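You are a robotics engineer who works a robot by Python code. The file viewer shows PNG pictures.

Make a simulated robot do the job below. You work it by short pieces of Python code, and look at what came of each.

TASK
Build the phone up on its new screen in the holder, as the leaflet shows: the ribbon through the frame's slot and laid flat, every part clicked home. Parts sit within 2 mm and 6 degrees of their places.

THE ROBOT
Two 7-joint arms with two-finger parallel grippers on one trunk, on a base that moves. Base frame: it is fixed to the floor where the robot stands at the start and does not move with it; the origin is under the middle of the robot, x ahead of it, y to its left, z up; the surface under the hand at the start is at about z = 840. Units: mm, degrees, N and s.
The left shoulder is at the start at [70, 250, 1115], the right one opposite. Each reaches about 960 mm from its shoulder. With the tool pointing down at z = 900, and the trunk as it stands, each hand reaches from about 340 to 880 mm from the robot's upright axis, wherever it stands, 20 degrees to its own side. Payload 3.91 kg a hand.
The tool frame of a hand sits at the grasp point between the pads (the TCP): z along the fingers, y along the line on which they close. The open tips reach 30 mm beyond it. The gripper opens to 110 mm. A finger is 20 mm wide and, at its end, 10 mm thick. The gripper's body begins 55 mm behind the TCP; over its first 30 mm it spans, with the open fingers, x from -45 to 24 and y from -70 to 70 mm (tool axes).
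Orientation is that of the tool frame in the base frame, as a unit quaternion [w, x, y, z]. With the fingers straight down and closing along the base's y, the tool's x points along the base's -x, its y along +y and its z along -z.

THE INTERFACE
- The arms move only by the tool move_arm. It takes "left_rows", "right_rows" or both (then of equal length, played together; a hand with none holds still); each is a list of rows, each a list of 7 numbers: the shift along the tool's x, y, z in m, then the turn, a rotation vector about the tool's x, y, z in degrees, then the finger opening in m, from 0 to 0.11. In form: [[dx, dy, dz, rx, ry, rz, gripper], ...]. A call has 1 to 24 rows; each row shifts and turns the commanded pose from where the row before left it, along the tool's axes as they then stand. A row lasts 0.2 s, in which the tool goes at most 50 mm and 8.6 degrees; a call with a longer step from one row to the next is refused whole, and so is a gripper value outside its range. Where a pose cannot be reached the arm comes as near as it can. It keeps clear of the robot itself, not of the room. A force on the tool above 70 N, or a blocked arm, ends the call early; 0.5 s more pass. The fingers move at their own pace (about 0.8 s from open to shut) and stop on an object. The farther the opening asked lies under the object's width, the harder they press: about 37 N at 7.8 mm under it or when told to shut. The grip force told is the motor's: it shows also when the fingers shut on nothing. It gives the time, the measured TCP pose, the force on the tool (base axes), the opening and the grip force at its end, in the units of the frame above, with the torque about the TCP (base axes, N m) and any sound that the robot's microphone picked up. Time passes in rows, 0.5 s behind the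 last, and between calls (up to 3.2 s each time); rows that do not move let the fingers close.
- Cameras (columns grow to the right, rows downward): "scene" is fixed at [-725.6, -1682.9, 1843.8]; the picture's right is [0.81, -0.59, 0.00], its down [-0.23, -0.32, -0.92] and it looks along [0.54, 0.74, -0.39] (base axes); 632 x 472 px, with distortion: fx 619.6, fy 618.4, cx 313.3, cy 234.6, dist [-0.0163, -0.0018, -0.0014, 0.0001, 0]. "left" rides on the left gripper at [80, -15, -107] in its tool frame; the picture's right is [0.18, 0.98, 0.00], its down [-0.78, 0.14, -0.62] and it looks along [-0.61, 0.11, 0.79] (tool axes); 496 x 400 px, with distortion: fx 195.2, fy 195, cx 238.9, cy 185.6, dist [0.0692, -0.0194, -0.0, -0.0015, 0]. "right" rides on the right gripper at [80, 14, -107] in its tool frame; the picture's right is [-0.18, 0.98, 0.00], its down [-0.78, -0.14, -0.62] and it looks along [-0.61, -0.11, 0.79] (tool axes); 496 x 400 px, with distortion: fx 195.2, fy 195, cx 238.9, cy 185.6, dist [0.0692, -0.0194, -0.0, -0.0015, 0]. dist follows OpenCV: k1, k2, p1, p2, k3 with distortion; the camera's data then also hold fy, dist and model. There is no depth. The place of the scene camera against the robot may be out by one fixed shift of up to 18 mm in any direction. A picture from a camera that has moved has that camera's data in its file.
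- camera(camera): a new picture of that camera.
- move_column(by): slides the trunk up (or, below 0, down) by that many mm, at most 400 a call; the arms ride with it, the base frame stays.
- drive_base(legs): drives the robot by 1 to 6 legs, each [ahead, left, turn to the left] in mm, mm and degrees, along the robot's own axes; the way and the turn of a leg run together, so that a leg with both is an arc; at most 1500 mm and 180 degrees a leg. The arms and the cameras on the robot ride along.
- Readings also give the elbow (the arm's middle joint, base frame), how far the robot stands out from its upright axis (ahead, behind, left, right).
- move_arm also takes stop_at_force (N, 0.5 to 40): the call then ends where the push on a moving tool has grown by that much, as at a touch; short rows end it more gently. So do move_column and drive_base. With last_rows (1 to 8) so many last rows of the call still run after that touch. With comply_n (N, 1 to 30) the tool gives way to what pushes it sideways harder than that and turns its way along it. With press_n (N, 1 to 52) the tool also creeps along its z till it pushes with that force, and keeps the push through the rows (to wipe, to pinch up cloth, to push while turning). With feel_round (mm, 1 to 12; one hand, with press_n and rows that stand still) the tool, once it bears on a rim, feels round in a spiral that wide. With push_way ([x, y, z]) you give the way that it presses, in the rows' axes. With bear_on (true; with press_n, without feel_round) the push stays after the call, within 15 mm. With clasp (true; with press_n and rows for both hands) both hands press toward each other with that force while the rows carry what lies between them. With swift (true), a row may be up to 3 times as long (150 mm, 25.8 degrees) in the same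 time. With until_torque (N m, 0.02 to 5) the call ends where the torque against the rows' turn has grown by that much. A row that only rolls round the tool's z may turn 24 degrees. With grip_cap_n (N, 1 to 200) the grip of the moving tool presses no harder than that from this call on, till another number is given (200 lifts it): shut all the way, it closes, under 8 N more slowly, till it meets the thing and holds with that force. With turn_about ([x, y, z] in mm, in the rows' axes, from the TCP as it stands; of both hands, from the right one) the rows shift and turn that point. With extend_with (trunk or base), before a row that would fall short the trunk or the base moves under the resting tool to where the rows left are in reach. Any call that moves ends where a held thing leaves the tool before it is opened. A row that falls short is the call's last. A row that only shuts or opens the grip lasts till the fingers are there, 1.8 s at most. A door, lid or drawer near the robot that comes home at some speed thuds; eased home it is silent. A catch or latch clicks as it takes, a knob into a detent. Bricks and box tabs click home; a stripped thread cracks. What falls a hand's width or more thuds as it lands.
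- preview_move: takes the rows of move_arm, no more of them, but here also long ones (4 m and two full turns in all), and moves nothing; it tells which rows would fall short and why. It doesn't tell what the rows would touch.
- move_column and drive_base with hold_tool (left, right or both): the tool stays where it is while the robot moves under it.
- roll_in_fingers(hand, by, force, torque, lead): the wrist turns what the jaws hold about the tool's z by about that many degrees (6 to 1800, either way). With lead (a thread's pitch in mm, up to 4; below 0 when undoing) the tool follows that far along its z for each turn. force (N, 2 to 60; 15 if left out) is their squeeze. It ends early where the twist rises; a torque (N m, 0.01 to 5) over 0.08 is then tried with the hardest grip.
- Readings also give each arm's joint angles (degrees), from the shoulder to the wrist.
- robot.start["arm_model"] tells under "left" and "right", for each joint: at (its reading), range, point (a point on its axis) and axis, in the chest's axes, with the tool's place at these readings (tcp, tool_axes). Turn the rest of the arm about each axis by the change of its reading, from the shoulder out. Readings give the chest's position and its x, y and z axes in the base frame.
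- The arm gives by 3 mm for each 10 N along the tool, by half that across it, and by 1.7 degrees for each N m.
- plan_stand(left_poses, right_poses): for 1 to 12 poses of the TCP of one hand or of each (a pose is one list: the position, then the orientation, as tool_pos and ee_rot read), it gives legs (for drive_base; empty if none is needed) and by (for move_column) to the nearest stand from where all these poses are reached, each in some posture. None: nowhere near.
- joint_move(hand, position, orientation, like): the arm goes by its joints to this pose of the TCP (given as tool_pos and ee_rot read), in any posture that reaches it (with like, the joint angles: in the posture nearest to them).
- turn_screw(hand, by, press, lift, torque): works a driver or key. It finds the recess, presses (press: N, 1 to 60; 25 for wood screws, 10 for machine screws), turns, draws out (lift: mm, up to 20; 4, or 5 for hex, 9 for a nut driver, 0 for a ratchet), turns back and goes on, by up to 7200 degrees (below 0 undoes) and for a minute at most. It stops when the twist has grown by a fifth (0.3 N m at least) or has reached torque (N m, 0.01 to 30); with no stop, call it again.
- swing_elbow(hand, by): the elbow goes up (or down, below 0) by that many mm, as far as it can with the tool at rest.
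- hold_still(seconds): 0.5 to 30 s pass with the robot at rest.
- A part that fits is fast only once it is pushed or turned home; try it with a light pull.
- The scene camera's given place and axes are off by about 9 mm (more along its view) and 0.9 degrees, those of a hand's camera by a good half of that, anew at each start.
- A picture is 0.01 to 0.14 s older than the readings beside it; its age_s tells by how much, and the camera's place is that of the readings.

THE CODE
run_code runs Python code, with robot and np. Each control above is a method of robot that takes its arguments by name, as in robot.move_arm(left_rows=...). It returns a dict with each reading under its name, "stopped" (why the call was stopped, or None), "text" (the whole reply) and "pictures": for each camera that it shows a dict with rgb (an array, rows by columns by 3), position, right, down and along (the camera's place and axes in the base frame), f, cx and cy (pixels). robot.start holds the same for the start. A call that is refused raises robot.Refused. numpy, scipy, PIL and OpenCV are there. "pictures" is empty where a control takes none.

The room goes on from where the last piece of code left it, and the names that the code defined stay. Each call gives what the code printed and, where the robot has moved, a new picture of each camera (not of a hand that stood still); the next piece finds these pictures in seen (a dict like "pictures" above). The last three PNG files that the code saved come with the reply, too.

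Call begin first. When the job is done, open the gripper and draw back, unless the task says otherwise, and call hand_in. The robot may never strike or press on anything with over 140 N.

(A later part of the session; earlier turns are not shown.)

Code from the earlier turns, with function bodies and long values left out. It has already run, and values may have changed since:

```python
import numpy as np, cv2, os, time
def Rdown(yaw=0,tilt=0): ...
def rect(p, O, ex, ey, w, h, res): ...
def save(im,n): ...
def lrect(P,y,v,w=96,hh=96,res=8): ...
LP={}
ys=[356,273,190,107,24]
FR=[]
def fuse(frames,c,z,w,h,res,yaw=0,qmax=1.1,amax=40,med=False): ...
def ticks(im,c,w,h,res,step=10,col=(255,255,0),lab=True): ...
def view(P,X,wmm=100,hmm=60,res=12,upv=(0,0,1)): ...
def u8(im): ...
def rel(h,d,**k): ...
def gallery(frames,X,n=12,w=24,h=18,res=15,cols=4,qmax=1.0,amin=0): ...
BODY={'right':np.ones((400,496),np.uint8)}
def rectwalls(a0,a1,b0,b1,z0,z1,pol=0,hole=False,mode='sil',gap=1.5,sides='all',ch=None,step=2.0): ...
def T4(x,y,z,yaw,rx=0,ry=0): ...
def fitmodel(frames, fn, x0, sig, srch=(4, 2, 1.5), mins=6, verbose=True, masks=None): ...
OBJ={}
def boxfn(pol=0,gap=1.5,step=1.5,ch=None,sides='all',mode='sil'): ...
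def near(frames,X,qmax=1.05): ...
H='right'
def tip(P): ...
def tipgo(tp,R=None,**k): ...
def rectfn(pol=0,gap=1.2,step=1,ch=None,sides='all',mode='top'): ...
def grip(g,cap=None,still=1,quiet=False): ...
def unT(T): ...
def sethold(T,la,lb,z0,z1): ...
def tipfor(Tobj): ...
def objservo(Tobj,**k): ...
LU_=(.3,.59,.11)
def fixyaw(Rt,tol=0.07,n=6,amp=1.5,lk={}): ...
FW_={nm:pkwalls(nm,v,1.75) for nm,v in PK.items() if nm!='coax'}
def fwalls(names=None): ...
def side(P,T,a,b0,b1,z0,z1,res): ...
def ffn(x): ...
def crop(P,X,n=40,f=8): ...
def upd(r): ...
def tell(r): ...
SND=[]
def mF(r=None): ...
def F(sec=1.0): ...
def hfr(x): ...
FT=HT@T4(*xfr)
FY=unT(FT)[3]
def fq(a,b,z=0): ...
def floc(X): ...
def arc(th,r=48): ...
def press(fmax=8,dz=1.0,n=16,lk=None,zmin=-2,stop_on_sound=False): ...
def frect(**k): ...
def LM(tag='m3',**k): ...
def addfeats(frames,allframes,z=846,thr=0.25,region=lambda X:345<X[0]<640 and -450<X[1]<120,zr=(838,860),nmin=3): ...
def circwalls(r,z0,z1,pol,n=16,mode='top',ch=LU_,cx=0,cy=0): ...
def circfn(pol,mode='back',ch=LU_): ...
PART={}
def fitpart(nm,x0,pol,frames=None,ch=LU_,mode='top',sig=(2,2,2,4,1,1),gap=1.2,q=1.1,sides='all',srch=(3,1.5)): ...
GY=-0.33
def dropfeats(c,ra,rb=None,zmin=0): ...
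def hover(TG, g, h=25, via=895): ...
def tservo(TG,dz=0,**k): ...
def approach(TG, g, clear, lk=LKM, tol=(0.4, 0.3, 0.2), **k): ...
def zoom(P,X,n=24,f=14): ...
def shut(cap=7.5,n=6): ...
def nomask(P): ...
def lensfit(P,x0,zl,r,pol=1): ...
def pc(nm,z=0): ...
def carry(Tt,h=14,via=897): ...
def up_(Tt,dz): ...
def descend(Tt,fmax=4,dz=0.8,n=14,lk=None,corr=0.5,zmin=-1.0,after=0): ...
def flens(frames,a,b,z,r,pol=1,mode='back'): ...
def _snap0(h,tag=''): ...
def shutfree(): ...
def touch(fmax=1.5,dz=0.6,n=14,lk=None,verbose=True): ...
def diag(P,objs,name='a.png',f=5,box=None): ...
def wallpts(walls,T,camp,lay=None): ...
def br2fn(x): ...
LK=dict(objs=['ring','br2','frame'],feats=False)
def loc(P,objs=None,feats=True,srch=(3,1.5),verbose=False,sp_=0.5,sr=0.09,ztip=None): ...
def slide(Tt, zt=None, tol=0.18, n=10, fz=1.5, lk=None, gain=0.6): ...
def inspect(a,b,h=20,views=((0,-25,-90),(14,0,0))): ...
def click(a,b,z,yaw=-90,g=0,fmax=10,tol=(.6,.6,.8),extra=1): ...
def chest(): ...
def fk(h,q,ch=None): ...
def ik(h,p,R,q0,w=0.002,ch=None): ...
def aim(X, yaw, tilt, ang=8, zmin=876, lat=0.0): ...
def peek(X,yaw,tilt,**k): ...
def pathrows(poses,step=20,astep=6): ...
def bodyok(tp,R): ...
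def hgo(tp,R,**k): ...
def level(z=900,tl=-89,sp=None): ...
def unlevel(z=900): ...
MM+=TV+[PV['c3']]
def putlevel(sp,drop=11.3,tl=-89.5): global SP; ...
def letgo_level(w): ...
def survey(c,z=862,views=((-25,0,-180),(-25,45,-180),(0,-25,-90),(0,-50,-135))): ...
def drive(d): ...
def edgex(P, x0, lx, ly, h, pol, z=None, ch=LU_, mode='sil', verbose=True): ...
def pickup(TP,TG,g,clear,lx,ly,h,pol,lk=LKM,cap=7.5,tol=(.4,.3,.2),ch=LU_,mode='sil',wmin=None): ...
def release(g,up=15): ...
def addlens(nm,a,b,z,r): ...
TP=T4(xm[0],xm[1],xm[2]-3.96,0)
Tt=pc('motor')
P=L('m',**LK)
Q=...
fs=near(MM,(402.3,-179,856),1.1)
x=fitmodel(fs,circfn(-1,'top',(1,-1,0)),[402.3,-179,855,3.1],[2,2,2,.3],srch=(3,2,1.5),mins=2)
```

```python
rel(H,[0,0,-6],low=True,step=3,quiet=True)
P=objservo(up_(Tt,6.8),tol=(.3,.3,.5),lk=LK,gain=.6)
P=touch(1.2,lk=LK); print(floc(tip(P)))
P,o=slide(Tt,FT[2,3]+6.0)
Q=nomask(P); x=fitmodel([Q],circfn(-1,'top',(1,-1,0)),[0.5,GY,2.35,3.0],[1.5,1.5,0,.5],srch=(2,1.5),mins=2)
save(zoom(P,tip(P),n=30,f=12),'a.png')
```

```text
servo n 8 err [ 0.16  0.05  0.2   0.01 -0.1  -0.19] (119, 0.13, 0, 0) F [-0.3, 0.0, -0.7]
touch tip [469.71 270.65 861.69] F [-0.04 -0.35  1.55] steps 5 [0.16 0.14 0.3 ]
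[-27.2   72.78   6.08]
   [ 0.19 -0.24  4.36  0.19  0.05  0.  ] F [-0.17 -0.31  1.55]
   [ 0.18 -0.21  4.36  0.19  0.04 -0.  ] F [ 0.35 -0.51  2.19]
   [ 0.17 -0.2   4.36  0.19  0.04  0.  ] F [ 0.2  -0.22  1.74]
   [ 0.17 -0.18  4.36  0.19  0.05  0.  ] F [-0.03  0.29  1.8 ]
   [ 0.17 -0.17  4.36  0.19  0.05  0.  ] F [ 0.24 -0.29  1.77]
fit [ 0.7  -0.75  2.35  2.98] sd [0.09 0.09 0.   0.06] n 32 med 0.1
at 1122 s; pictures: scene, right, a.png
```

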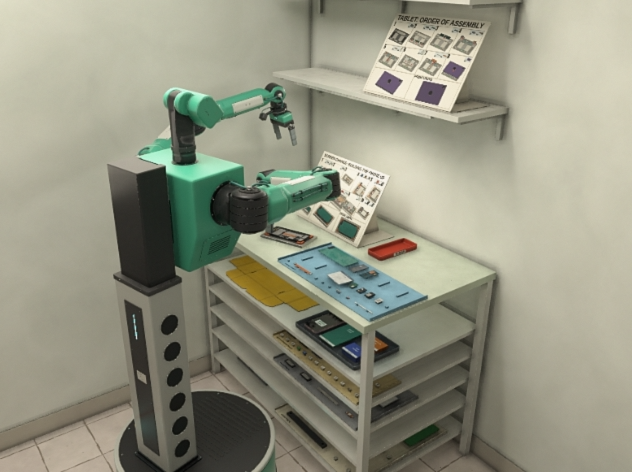

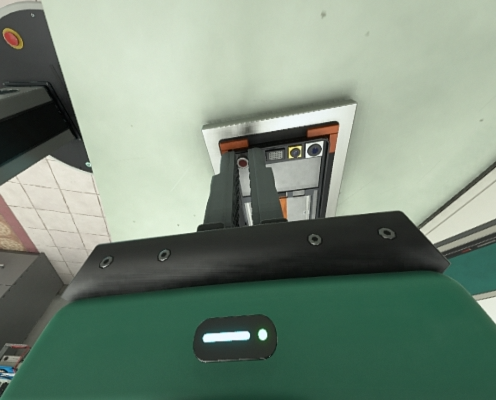

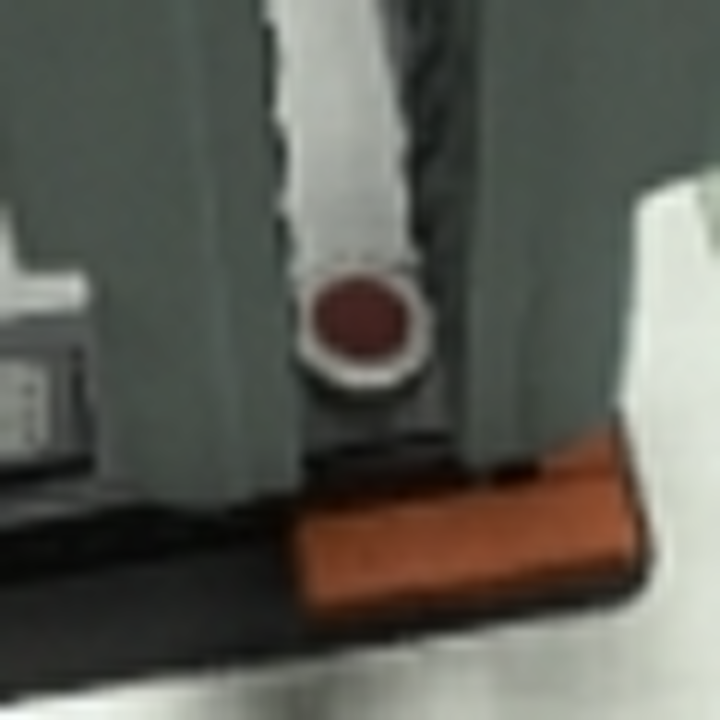

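```python
sethold(T4(0.6,-0.72,-1.65,90),10,10,0,4)
P,o=slide(Tt,FT[2,3]+6.0,tol=0.14,n=8,fz=1.0,gain=.9)
release(14)
V=inspect(-28,72.5)
x=fitmodel([dict(v,mask=BODY[H]) for v in V],lambda x:(circwalls(x[3],0,0,-1,mode='top',ch=(1,-1,0)),FT@T4(x[0],x[1],x[2],0)),[-28.07,72.48,4.3,3.2],[2,2,2,.1],srch=(3,1.5),mins=2)
save(np.hstack([u8(view(v,fq(-28,72.5,2),36,30,20)) for v in V]),'a.png')
```

```text
[ 0.15 -0.28  4.36  0.19  0.05  0.  ] F [ 0.24 -0.29  1.77]
   [ 0.15 -0.27  4.36  0.19  0.05  0.  ] F [ 0.14 -0.07  1.84]
   [-0.36  0.37  4.38  0.18  0.11 -0.02] F [ 0.45 -0.16  0.42]
   [-0.38  0.27  4.38  0.18  0.12 -0.  ] F [0.31 0.47 0.81]
   [ 0.19 -0.24  4.34  0.16  0.12 -0.05] F [-0.1   0.36  0.42]
   [ 0.2  -0.26  4.34  0.16  0.12 -0.05] F [-0.06  0.22  0.35]
   [-0.26  0.36  4.38  0.21  0.05  0.01] F [0.37 0.12 0.3 ]
   [-0.27  0.39  4.38  0.21  0.05  0.01] F [-0.03 -0.24  0.41]
   [ 0.38 -0.06  4.37  0.21  0.13 -0.02] F [-0.13  0.01 -0.07]
grip w 13.4 gf 0.5 F [1.0, 0.8, 2.9]
fit [-27.76  73.05   5.03   3.04] sd [0.08 0.08 0.24 0.04] n 64 med 0.14
at 1139 s; pictures: scene, right, a.png
```

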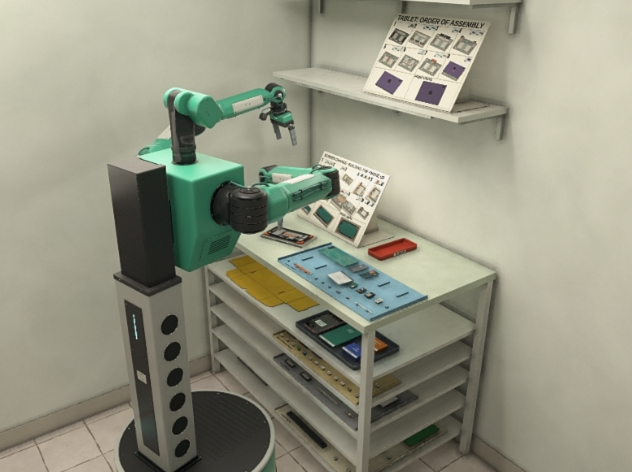

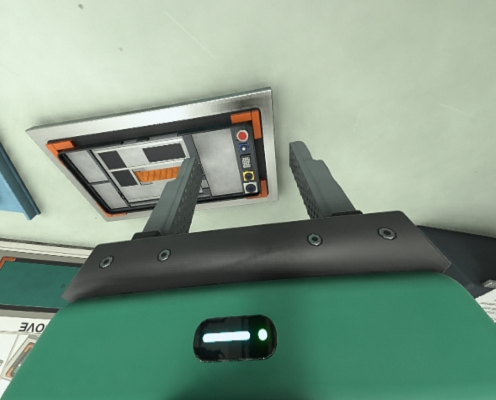

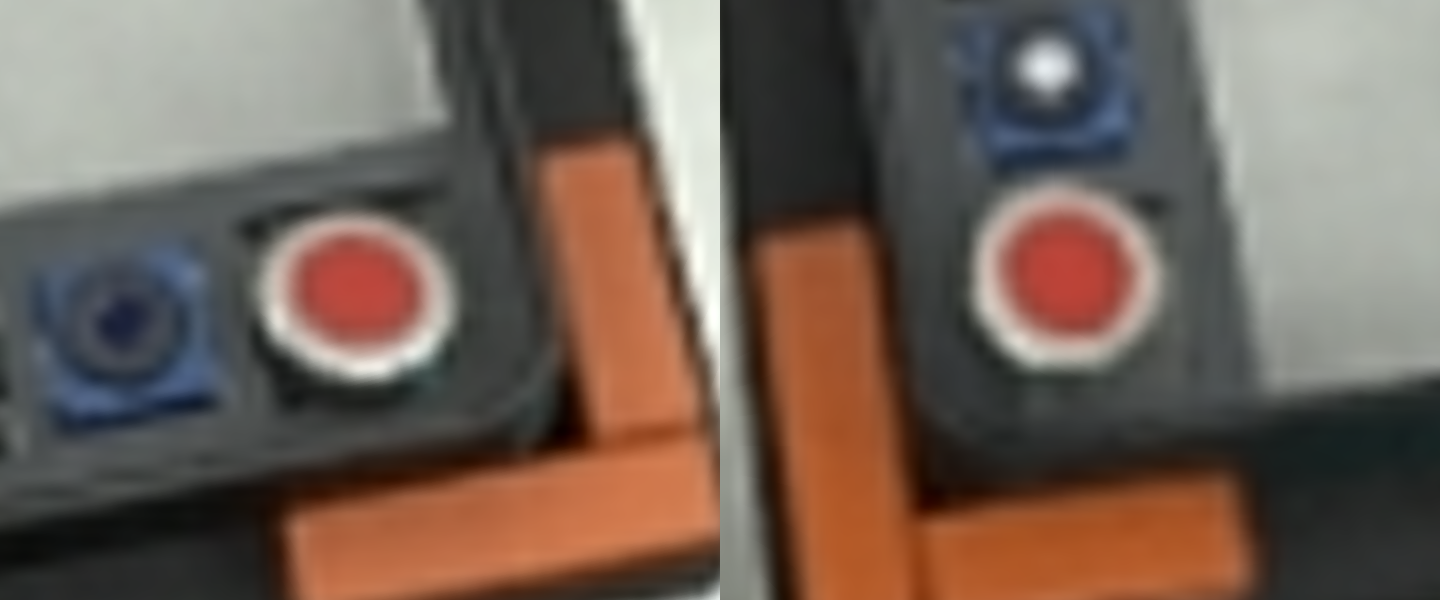

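```python
tipgo(fq(-55,68.5,24),Rdown(FY-90),g=44,low=True,quiet=True,step=20,astep=6); grip(44,still=6)
ok=click(-28.4-26.5,68.5,4.2,g=44,fmax=8)
print(SND[-3:])
```

```text
grip w 44.8 gf 0.0 F [0.5, 0.6, -0.4]
   [-54.57  68.34   6.1 ] F [-0.25 -0.25  0.14]
   [-55.08  68.     4.93] F [0.1  0.03 0.21]
   [-54.82  68.45   4.35] F [-0.33 -0.28  0.57]
   >> heard: snap
   [-54.93  68.49   4.29] F [1.67 0.41 2.09]
clicked
[(958.5, 'heard: snap'), (1020.9, 'heard: snap'), (1150.2, 'heard: snap')]
at 1153 s; pictures: scene, right
```

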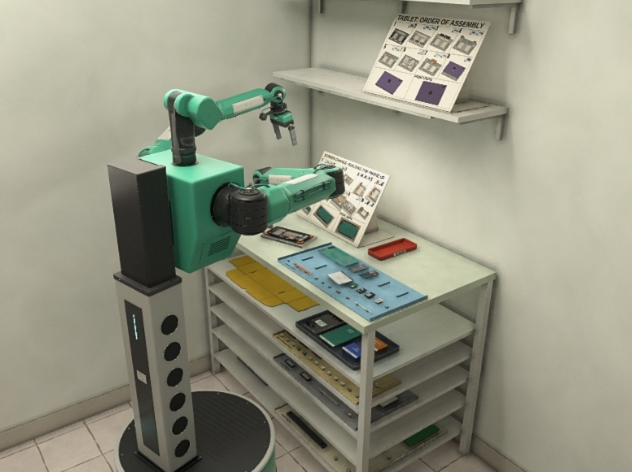

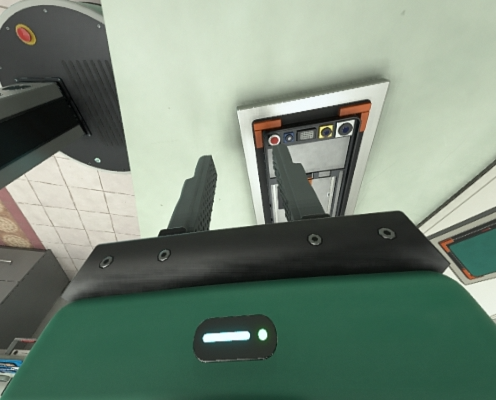

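```python
del FW_['motor']; OBJ['frame']=(fwalls(),FT)
print(ys, len(LP))
for i,Pp in (LP.items() if isinstance(LP,dict) else enumerate(LP)):
    try: print(i,np.round(Pp['position']))
    except Exception as e: print(i,e)
```

```text
[356, 273, 190, 107, 24] 13
1 [ 643.  357. 1094.]
2 [ 643.  273. 1090.]
3 [ 643.  188. 1093.]
4 [ 644.  109. 1091.]
5 [ 643.   26. 1092.]
10 [ 594.   23. 1001.]
9 [ 593.  109. 1001.]
8 [ 591.  188. 1001.]
7 [ 593.  271. 1001.]
6 [ 591.  356. 1001.]
11 [547. 356. 937.]
12 [549. 234. 937.]
13 [546.  68. 935.]
at 1153 s; pictures: none, as the robot has not moved
```

```python
ims=[u8(lrect(LP[6+c],ys[c],140,res=8)) for c in range(5)]
save(np.hstack(ims[:2]),'a.png'); save(np.hstack(ims[2:4]),'b.png')
ims2=[u8(fuse(MM,(468.5,-320),852.5,170,50,9))]
save(ticks(ims2[0],(468.5,-320),170,50,9),'c.png')
```

```text
at 1153 s; pictures: a.png, b.png, c.png
```

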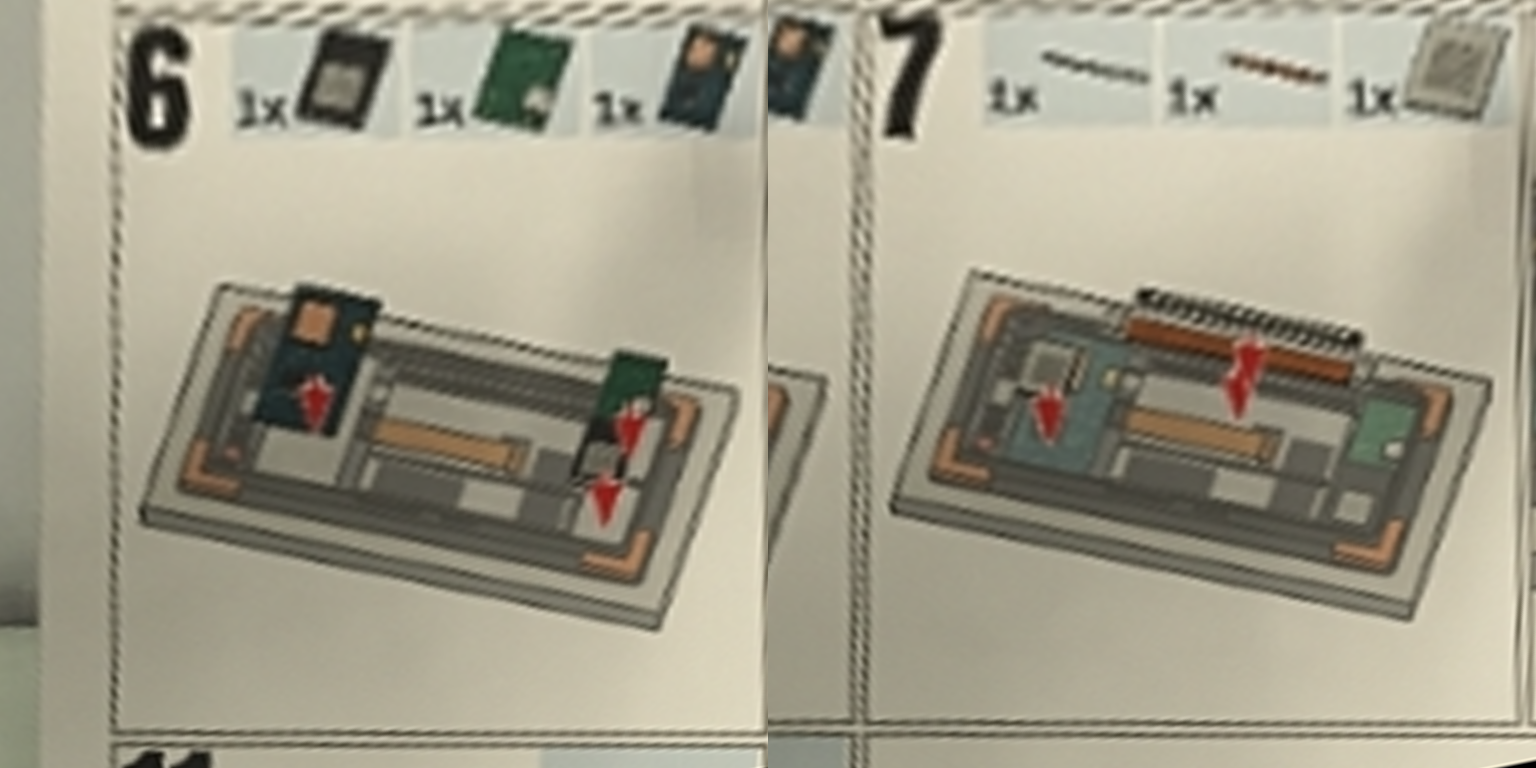

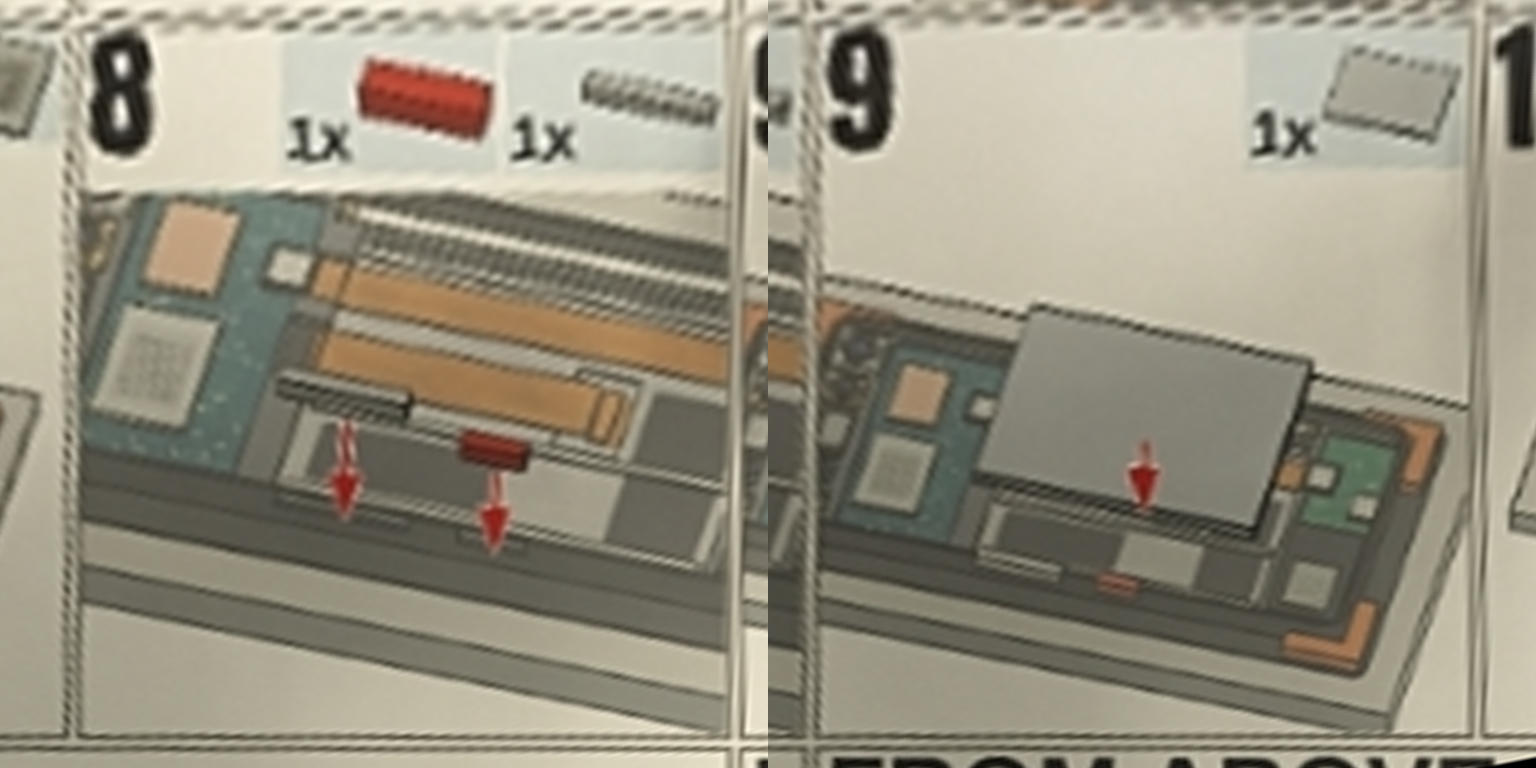

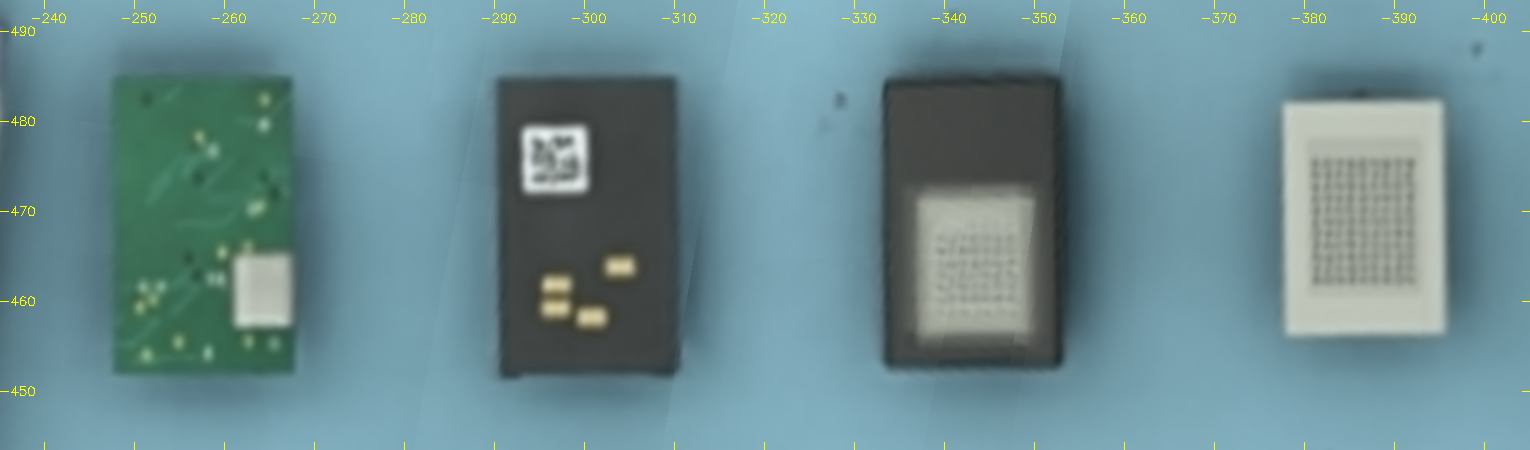

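```python
save(gallery(MM,(469,-343.3,853),n=12,w=44,h=30,res=9,qmax=1.1,amin=15),'a.png')
save(gallery(MM,(468.5,-257.5,852),n=12,w=44,h=30,res=9,qmax=1.1,amin=15),'b.png')
xs=fitmodel(near(MM,(469,-343.3,853),1.1),boxfn(pol=1,ch=LU_),[468.7,-343.2,851,0,32,20,4.5],[2,2,2,3,1,1,2],srch=(3,1.5),mins=4)
xs2=fitmodel(near(MM,(468.5,-257.5,852),1.1),boxfn(pol=1,ch=(0,0,1)),[468.5,-257.7,850.8,0,33,20,1.2],[2,2,2,3,1,1,1],srch=(3,1.5),mins=4)
```

```text
fit [ 468.66 -343.08  852.2     0.44   31.96   19.98    3.02] sd [0.02 0.02 0.1  0.09 0.06 0.05 0.15] n 691 med 0.09
fit [ 468.64 -257.7   851.19    0.27   33.17   20.47    0.54] sd [0.02 0.02 0.08 0.1  0.06 0.06 0.12] n 746 med 0.21
at 1153 s; pictures: a.png, b.png
```

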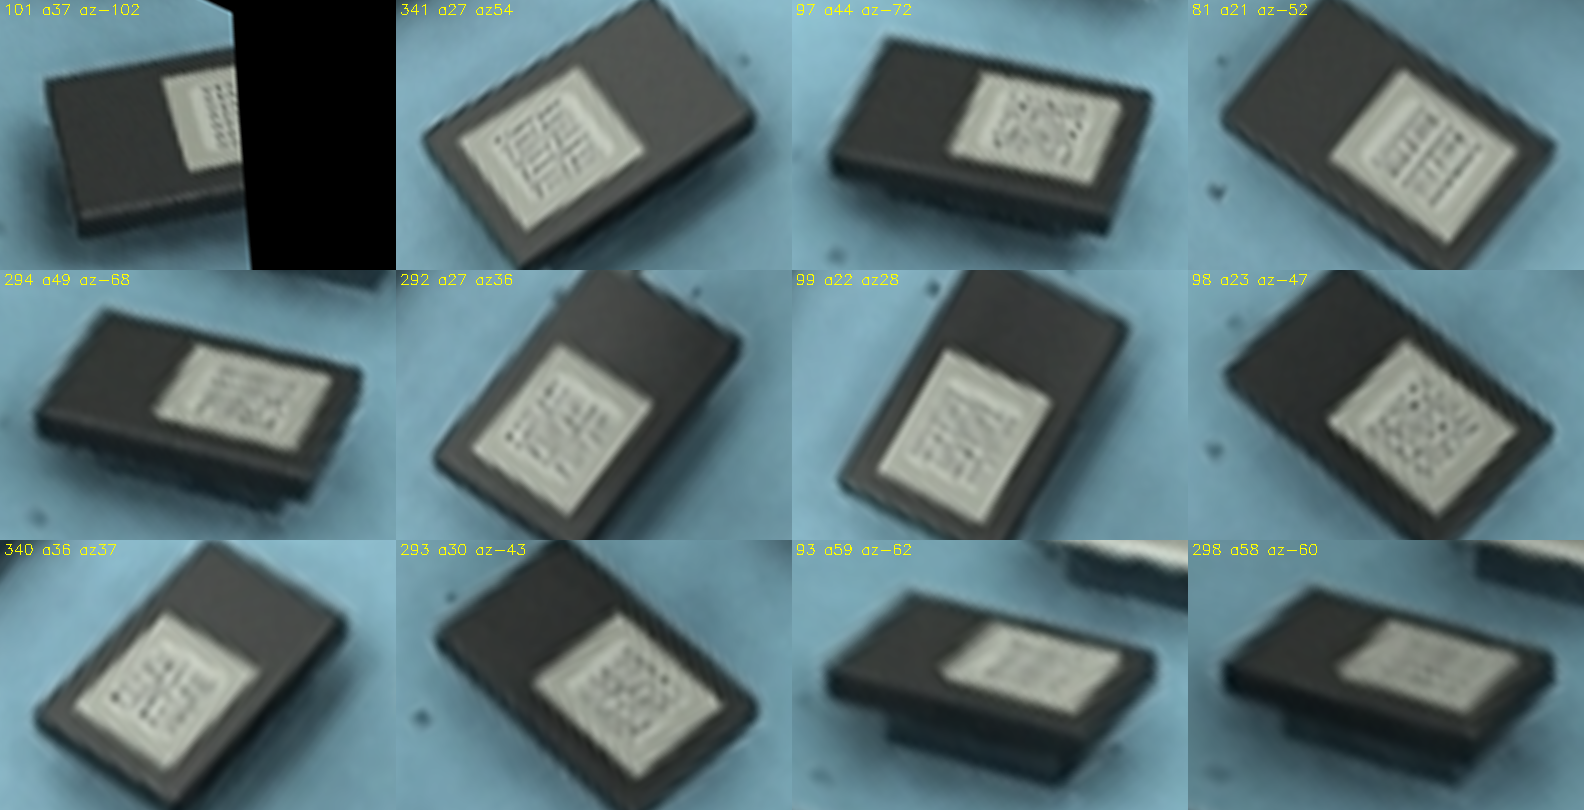

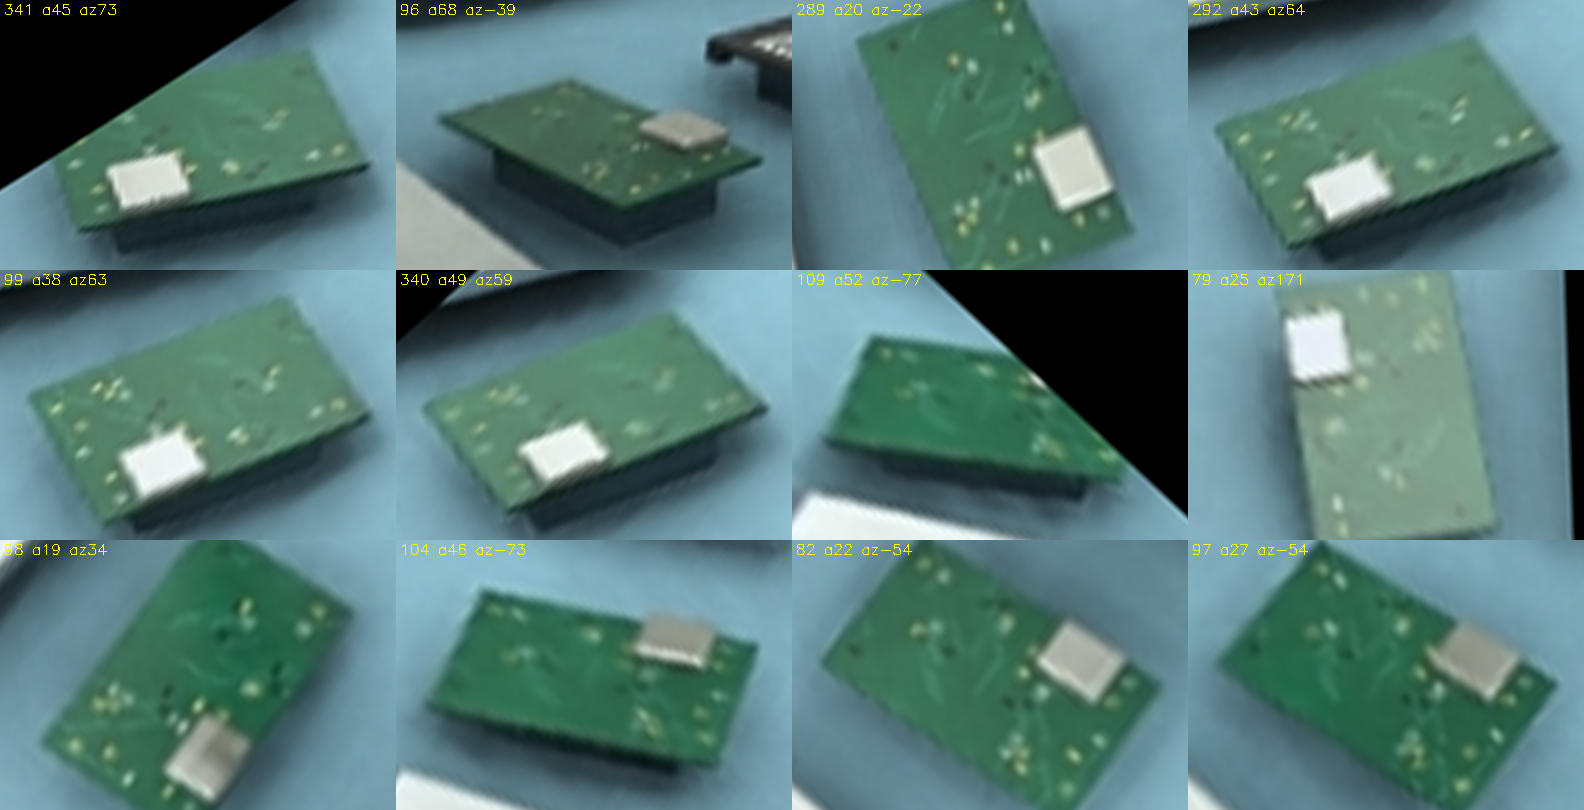

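```python
TP=T4(468.66,-343.08,851.1,0.44); TG=TP@T4(0,0,2.2,-90)
dropfeats((468.66,-343.08),18,12,848)
x2=pickup(TP,TG,38,2.5,20,32,4.1,1)
```

```text
servo n 3 err [-0.04 -0.09  0.04  0.03  0.25  0.11] (0, 0, 43, 0.07) F [0.2, 0.1, -0.6]
before [-0.04 -0.42 -2.16 90.11  0.25 -0.04]
fit [ 0.13 19.4 ] sd [0.04 0.09] n 74 med 0.08
shut w 31.4 gf 9.9 F [ 0.07 -0.21  0.05]
shut [-0.15 -0.81 -1.23 90.1  -0.27 -0.01]
touch tip [ 469.56 -343.44  852.23] F [ 0.04 -0.1   1.66] steps 4 [0.03 0.02 0.08]
touch [-0.36 -0.9  -1.14 90.08 -0.19 -0.05]
fit [ 0.62 19.72] sd [0.06 0.11] n 74 med 0.27
in hand [ 0.45 -0.33 -1.14 90.08 -0.19 -0.05] w 31.4
at 1172 s; pictures: scene, right, a.png
```

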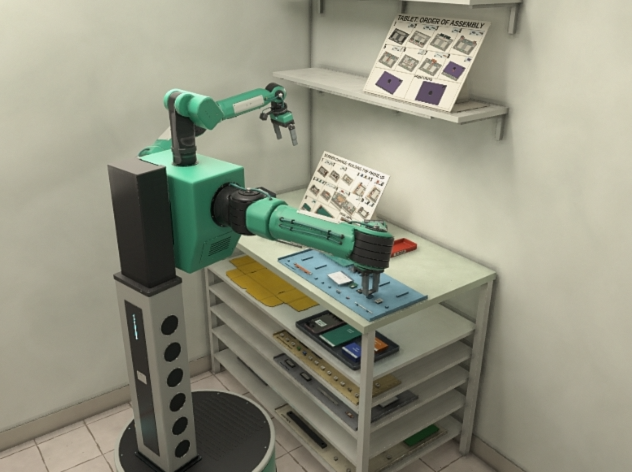

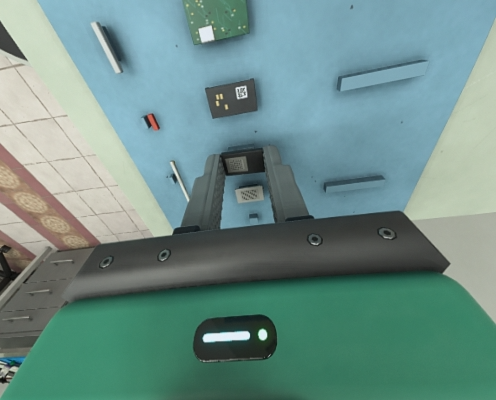

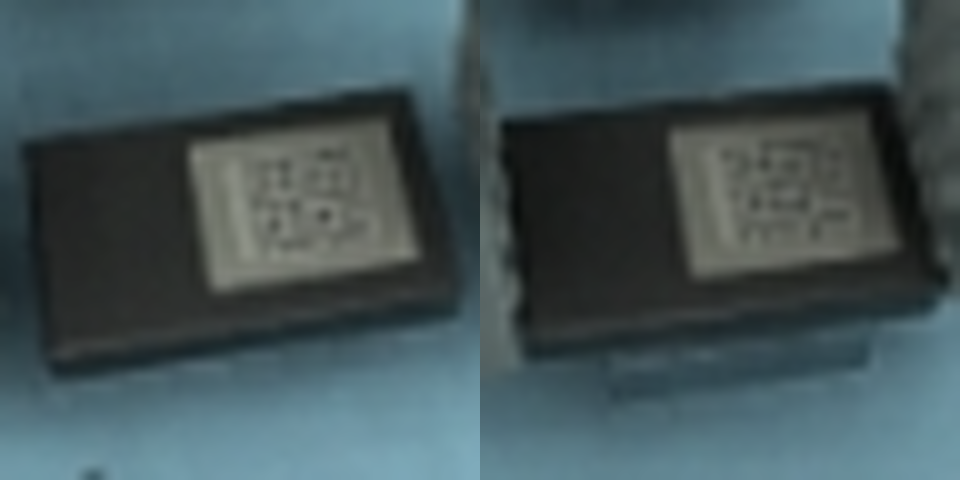

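```python
fs=near(MM,(469,-343.3,853),1.1)
xg=fitmodel(fs,rectfn(pol=-1,ch=LU_),[464,-343.3,855.5,0.4,16,13],[2,2,2,3,2,2],srch=(3,1.5),mins=4)
go=unT(np.linalg.inv(TP)@T4(*xg[:4])); print(go)
def spkfn(x):
    W=rectwalls(-16,16,-10,10,0,4.1,pol=1,gap=1.5,step=1,ch=LU_,sides=('b0','b1'))+rectwalls(go[0]-xg[4]/2,go[0]+xg[4]/2,go[1]-xg[5]/2,go[1]+xg[5]/2,go[2],go[2],pol=-1,gap=1.2,step=1,ch=LU_,mode='top')
    return W,T4(*x[:6])
for Pp in FR[-5:]:
    print(Pp['id'],Pp['w'],np.round(tip(Pp),2),end=' ')
    x=fitmodel([nomask(Pp)],spkfn,[0,GY,-1.3,90,0,0],[1.5,1.5,.01,4,.01,.01],srch=(3,1.5),mins=3)
    x=fitmodel([nomask(Pp)],spkfn,[0,GY,-1.3,90,0,0],[1.5,1.5,1,4,4,4],srch=(3,1.5),mins=3)
ims=[]
for Pp in FR[-4:]:
    im=u8(rect(nomask(Pp),np.array([18,24,2.9]),[0,-1,0],[-1,0,0],48,36,16))
    cv2.rectangle(im,(int((24-GY-16)*16),8*16),(int((24-GY+16)*16),28*16),(0,255,0),1); ims.append(im)
save(np.vstack([np.hstack(ims[:2]),np.hstack(ims[2:])]),'a.png')
```

```text
fit [ 463.62 -343.11  856.03    0.42   16.09   13.08] sd [0.02 0.02 0.05 0.19 0.04 0.03] n 537 med 0.06
[-5.04  0.01  4.93 -0.02  0.    0.  ]
624 37.8 [ 468.9  -343.12  853.99] fit [-0.91 -0.08 -1.3  89.59  0.   -0.  ] sd [0.06 0.07 0.01 0.41 0.01 0.01] n 110 med 0.22
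fit [ 0.35 -0.36 -3.4  89.66  2.45  0.52] sd [0.42 0.15 0.67 0.82 0.91 1.44] n 110 med 0.09
625 37.8 [ 469.08 -343.11  853.26] fit [-0.52 -0.32 -1.3  89.69  0.   -0.  ] sd [0.06 0.07 0.01 0.39 0.01 0.01] n 110 med 0.17
fit [ 0.5  -0.57 -2.96 89.49  2.17  0.79] sd [0.42 0.16 0.67 0.83 0.92 1.44] n 110 med 0.1
626 31.4 [ 469.47 -343.24  852.33] fit [ 0.69 -0.53 -1.3  87.61  0.   -0.  ] sd [0.05 0.08 0.01 0.36 0.01 0.01] n 110 med 0.22
fit [ 1.53 -0.57 -2.6  88.6   0.69 -1.77] sd [0.43 0.16 0.68 0.85 0.92 1.44] n 110 med 0.14
627 31.4 [ 469.56 -343.44  852.23] fit [ 0.71 -0.51 -1.3  87.61  0.   -0.  ] sd [0.05 0.08 0.01 0.36 0.01 0.01] n 110 med 0.22
fit [ 1.55 -0.56 -2.62 88.55  0.59 -1.67] sd [0.42 0.16 0.67 0.85 0.91 1.45] n 110 med 0.14
628 31.4 [ 469.92 -343.25  862.  ] fit [ 0.65 -0.52 -1.3  87.67  0.   -0.  ] sd [0.05 0.08 0.01 0.35 0.01 0.01] n 110 med 0.16
fit [ 1.37 -0.54 -2.44 88.8   0.03 -1.87] sd [0.42 0.16 0.66 0.87 0.86 1.44] n 110 med 0.13
at 1172 s; pictures: a.png
```

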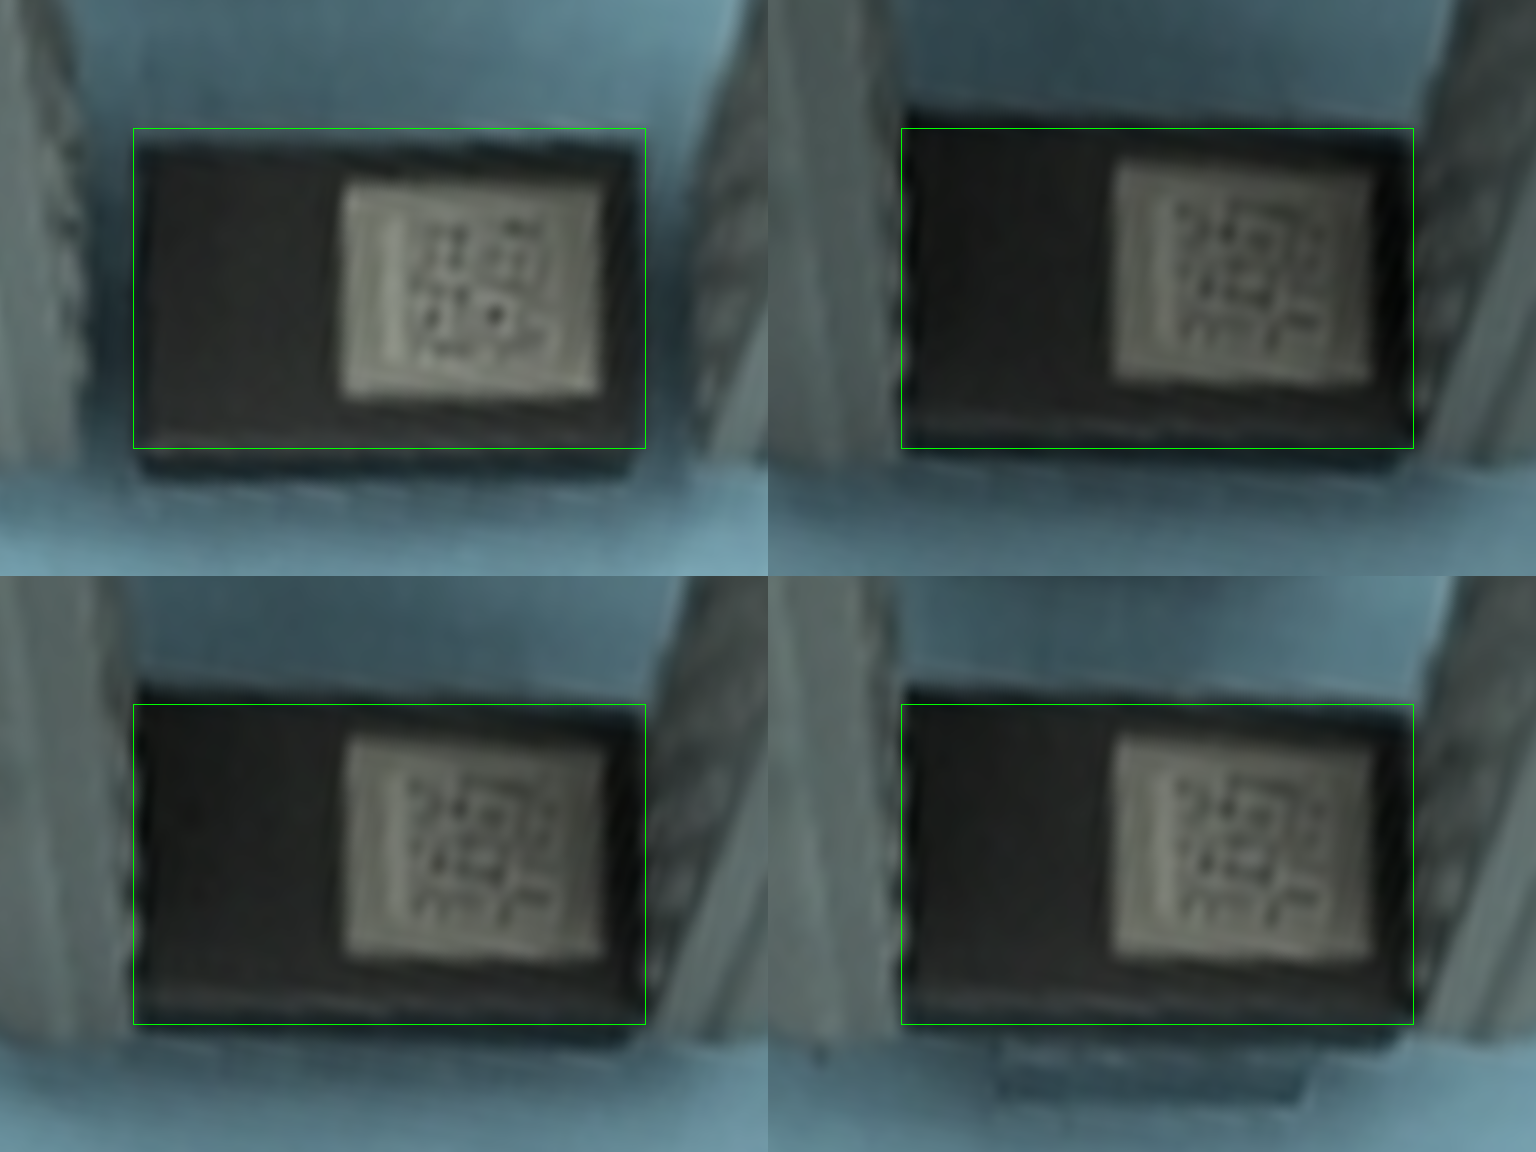

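```python
sethold(T4(0.3,-0.5,-0.75,89.25),32,20,0,5)
Tt=pc('spk')@T4(0.1,0.1,0,0)
carry(Tt,h=11)
P=objservo(up_(Tt,7.8),tol=(.4,.4,.6),lk=LK,gain=.6)
P=fixyaw(tipfor(Tt)[1],lk=LK,tol=.15)
P=touch(1.2,lk=LK); print(floc(tip(P)))
P,o=slide(Tt,FT[2,3]+6.0)
x=fitmodel([nomask(P)],spkfn,[0,GY,-1.3,90,0,0],[1.5,1.5,1,4,4,4],srch=(3,1.5),mins=3)
save(zoom(P,tip(P),n=40,f=10),'a.png')
```

```text
servo n 3 err [-0.1  -0.   -0.1  -0.09  0.07 -0.08] (231, 0.15, 0, 0) F [-0.1, 0.1, -0.6]
  yaw err -0.08
touch tip [531.21 143.56 861.98] F [0.82 1.12 2.4 ] steps 5 [0.07 0.05 0.14]
[-17.85 -68.1    6.38]
   [-0.3   0.41  5.31  0.01 -0.04 -0.06] F [1.18 0.73 2.4 ]
   [-0.25  0.39  5.29  0.05 -0.05 -0.02] F [-0.23  0.98  2.71]
   [-0.25  0.38  5.29  0.05 -0.05 -0.02] F [-0.39  0.92  3.03]
   [ 0.43 -0.56  5.31  0.06 -0.05 -0.13] F [-0.26  0.28  0.85]
   [ 0.48 -0.57  5.3   0.07 -0.04 -0.19] F [-0.05 -0.17  0.68]
   [ 0.4  -0.46  5.32  0.1  -0.14  0.  ] F [ 0.17 -0.57  2.62]
   [-0.29 -0.13  5.32  0.1  -0.07 -0.06] F [ 1.02 -0.73  2.76]
   [-0.19 -0.08  5.33  0.1  -0.06 -0.06] F [-0.37  0.03  0.63]
   [-0.13 -0.09  5.33  0.09 -0.06 -0.06] F [-0.11  0.07  0.56]
fit [ 1.9  -0.41 -2.26 89.52 -4.41 -3.46] sd [0.42 0.19 0.7  0.91 1.02 1.75] n 91 med 0.13
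at 1196 s; pictures: scene, right, a.png
```

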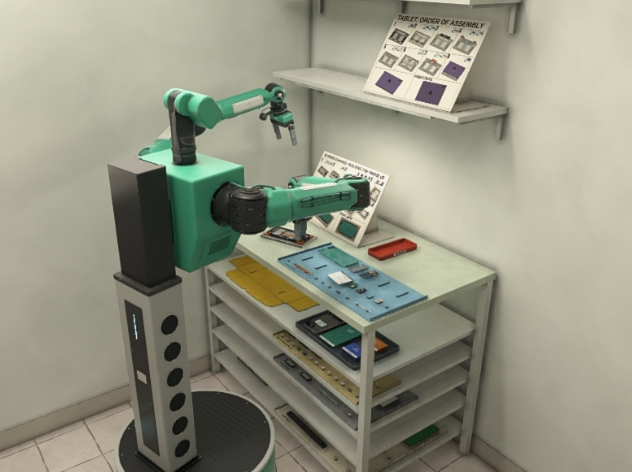

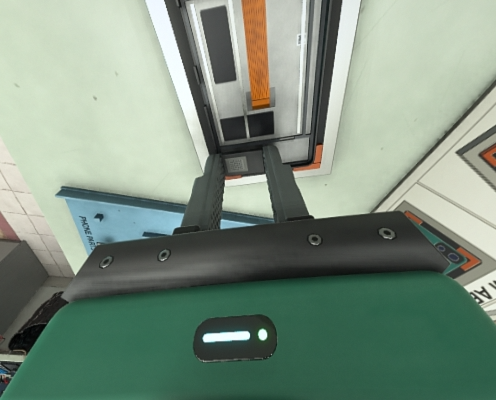

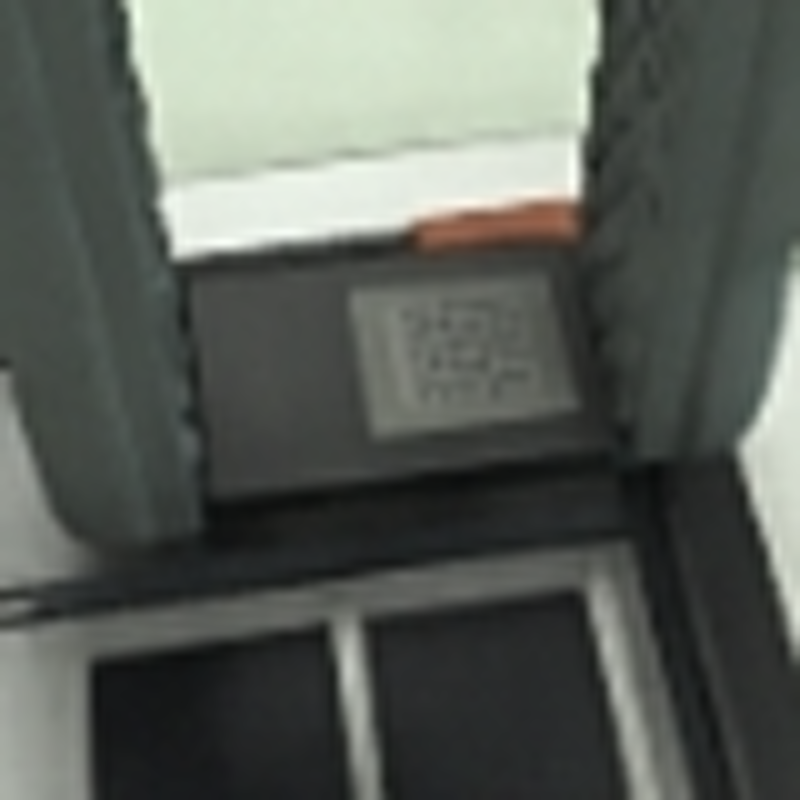

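```python
release(36)
V=inspect(-18,-69,views=((0,-10,-90),(14,0,0)))
def spkfnF(x):
    W,T=spkfn(x); return W[2:],FT@T
x=fitmodel([dict(v,mask=BODY[H]) for v in V],spkfnF,[-18.14,-69.01,0,0,0,0],[2,2,2,4,6,6],srch=(3,1.5),mins=3)
save(np.hstack([u8(view(v,fq(-18,-69,2),50,40,15)) for v in V]),'a.png')
```

```text
grip w 36.4 gf 0.1 F [0.1, -0.6, 0.3]
fit [-17.91 -68.7   -0.08   0.25   0.03  -0.09] sd [0.1  0.13 0.17 0.53 1.14 1.07] n 100 med 0.05
at 1203 s; pictures: scene, right, a.png
```

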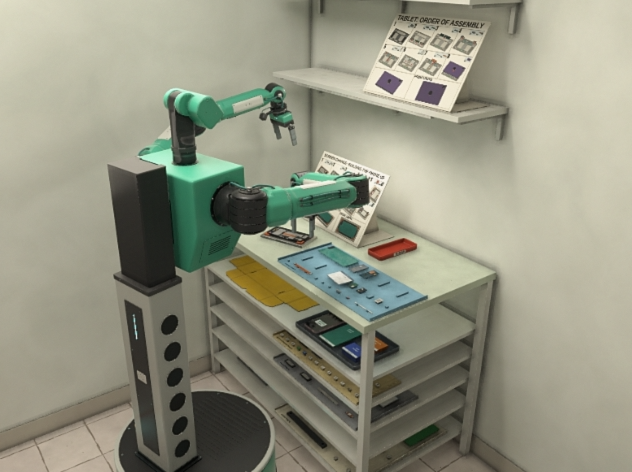

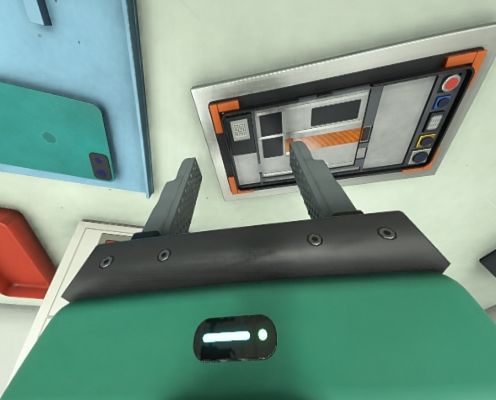

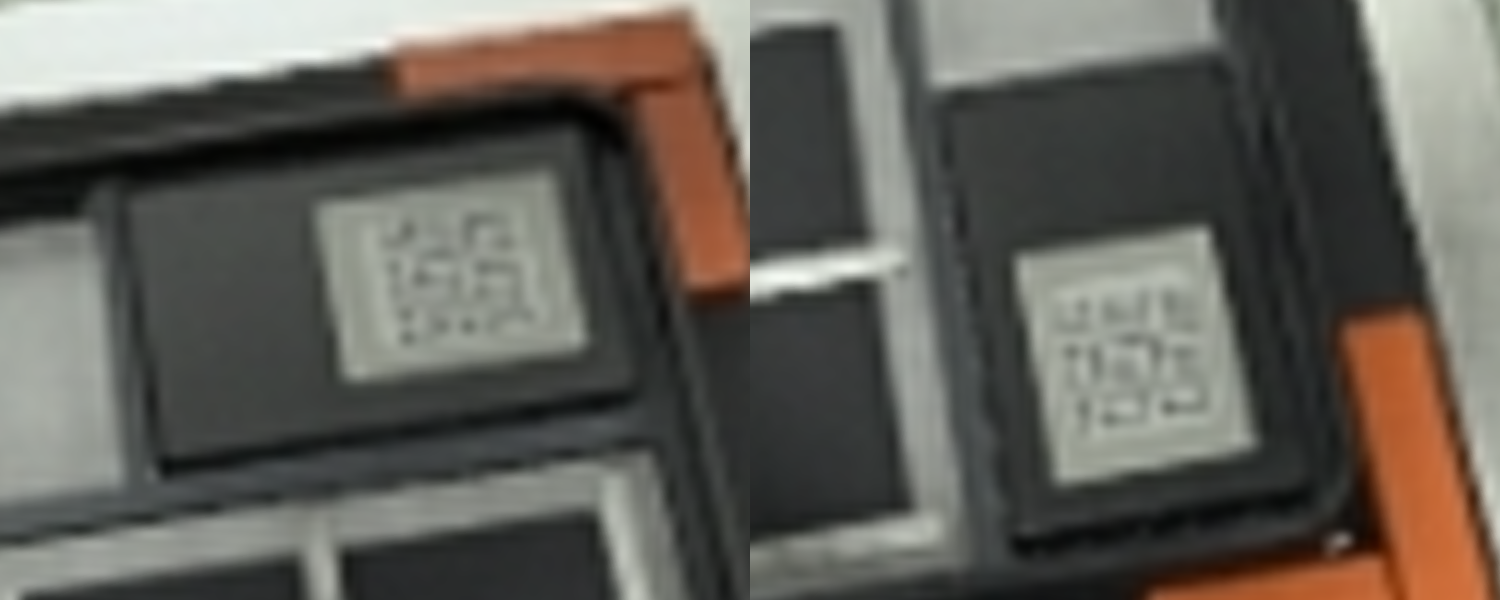

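```python
tipgo(fq(-18,-68,26),Rdown(FY-90),g=0,low=True,quiet=True,step=20,astep=6)
ok=click(-18,-68,4.6,fmax=10)
del FW_['spk']; OBJ['frame']=(fwalls(),FT)
```

```text
[-17.81 -68.23   5.98] F [ 0.47 -0.19 -0.09]
   [-17.53 -68.16   5.06] F [-0.1  -0.07  0.1 ]
   [-17.53 -68.15   5.1 ] F [0.15 0.1  0.55]
   >> heard: snap
   [-17.75 -68.15   5.02] F [-0.65 -1.44  4.32]
clicked
at 1217 s; pictures: scene, right
```

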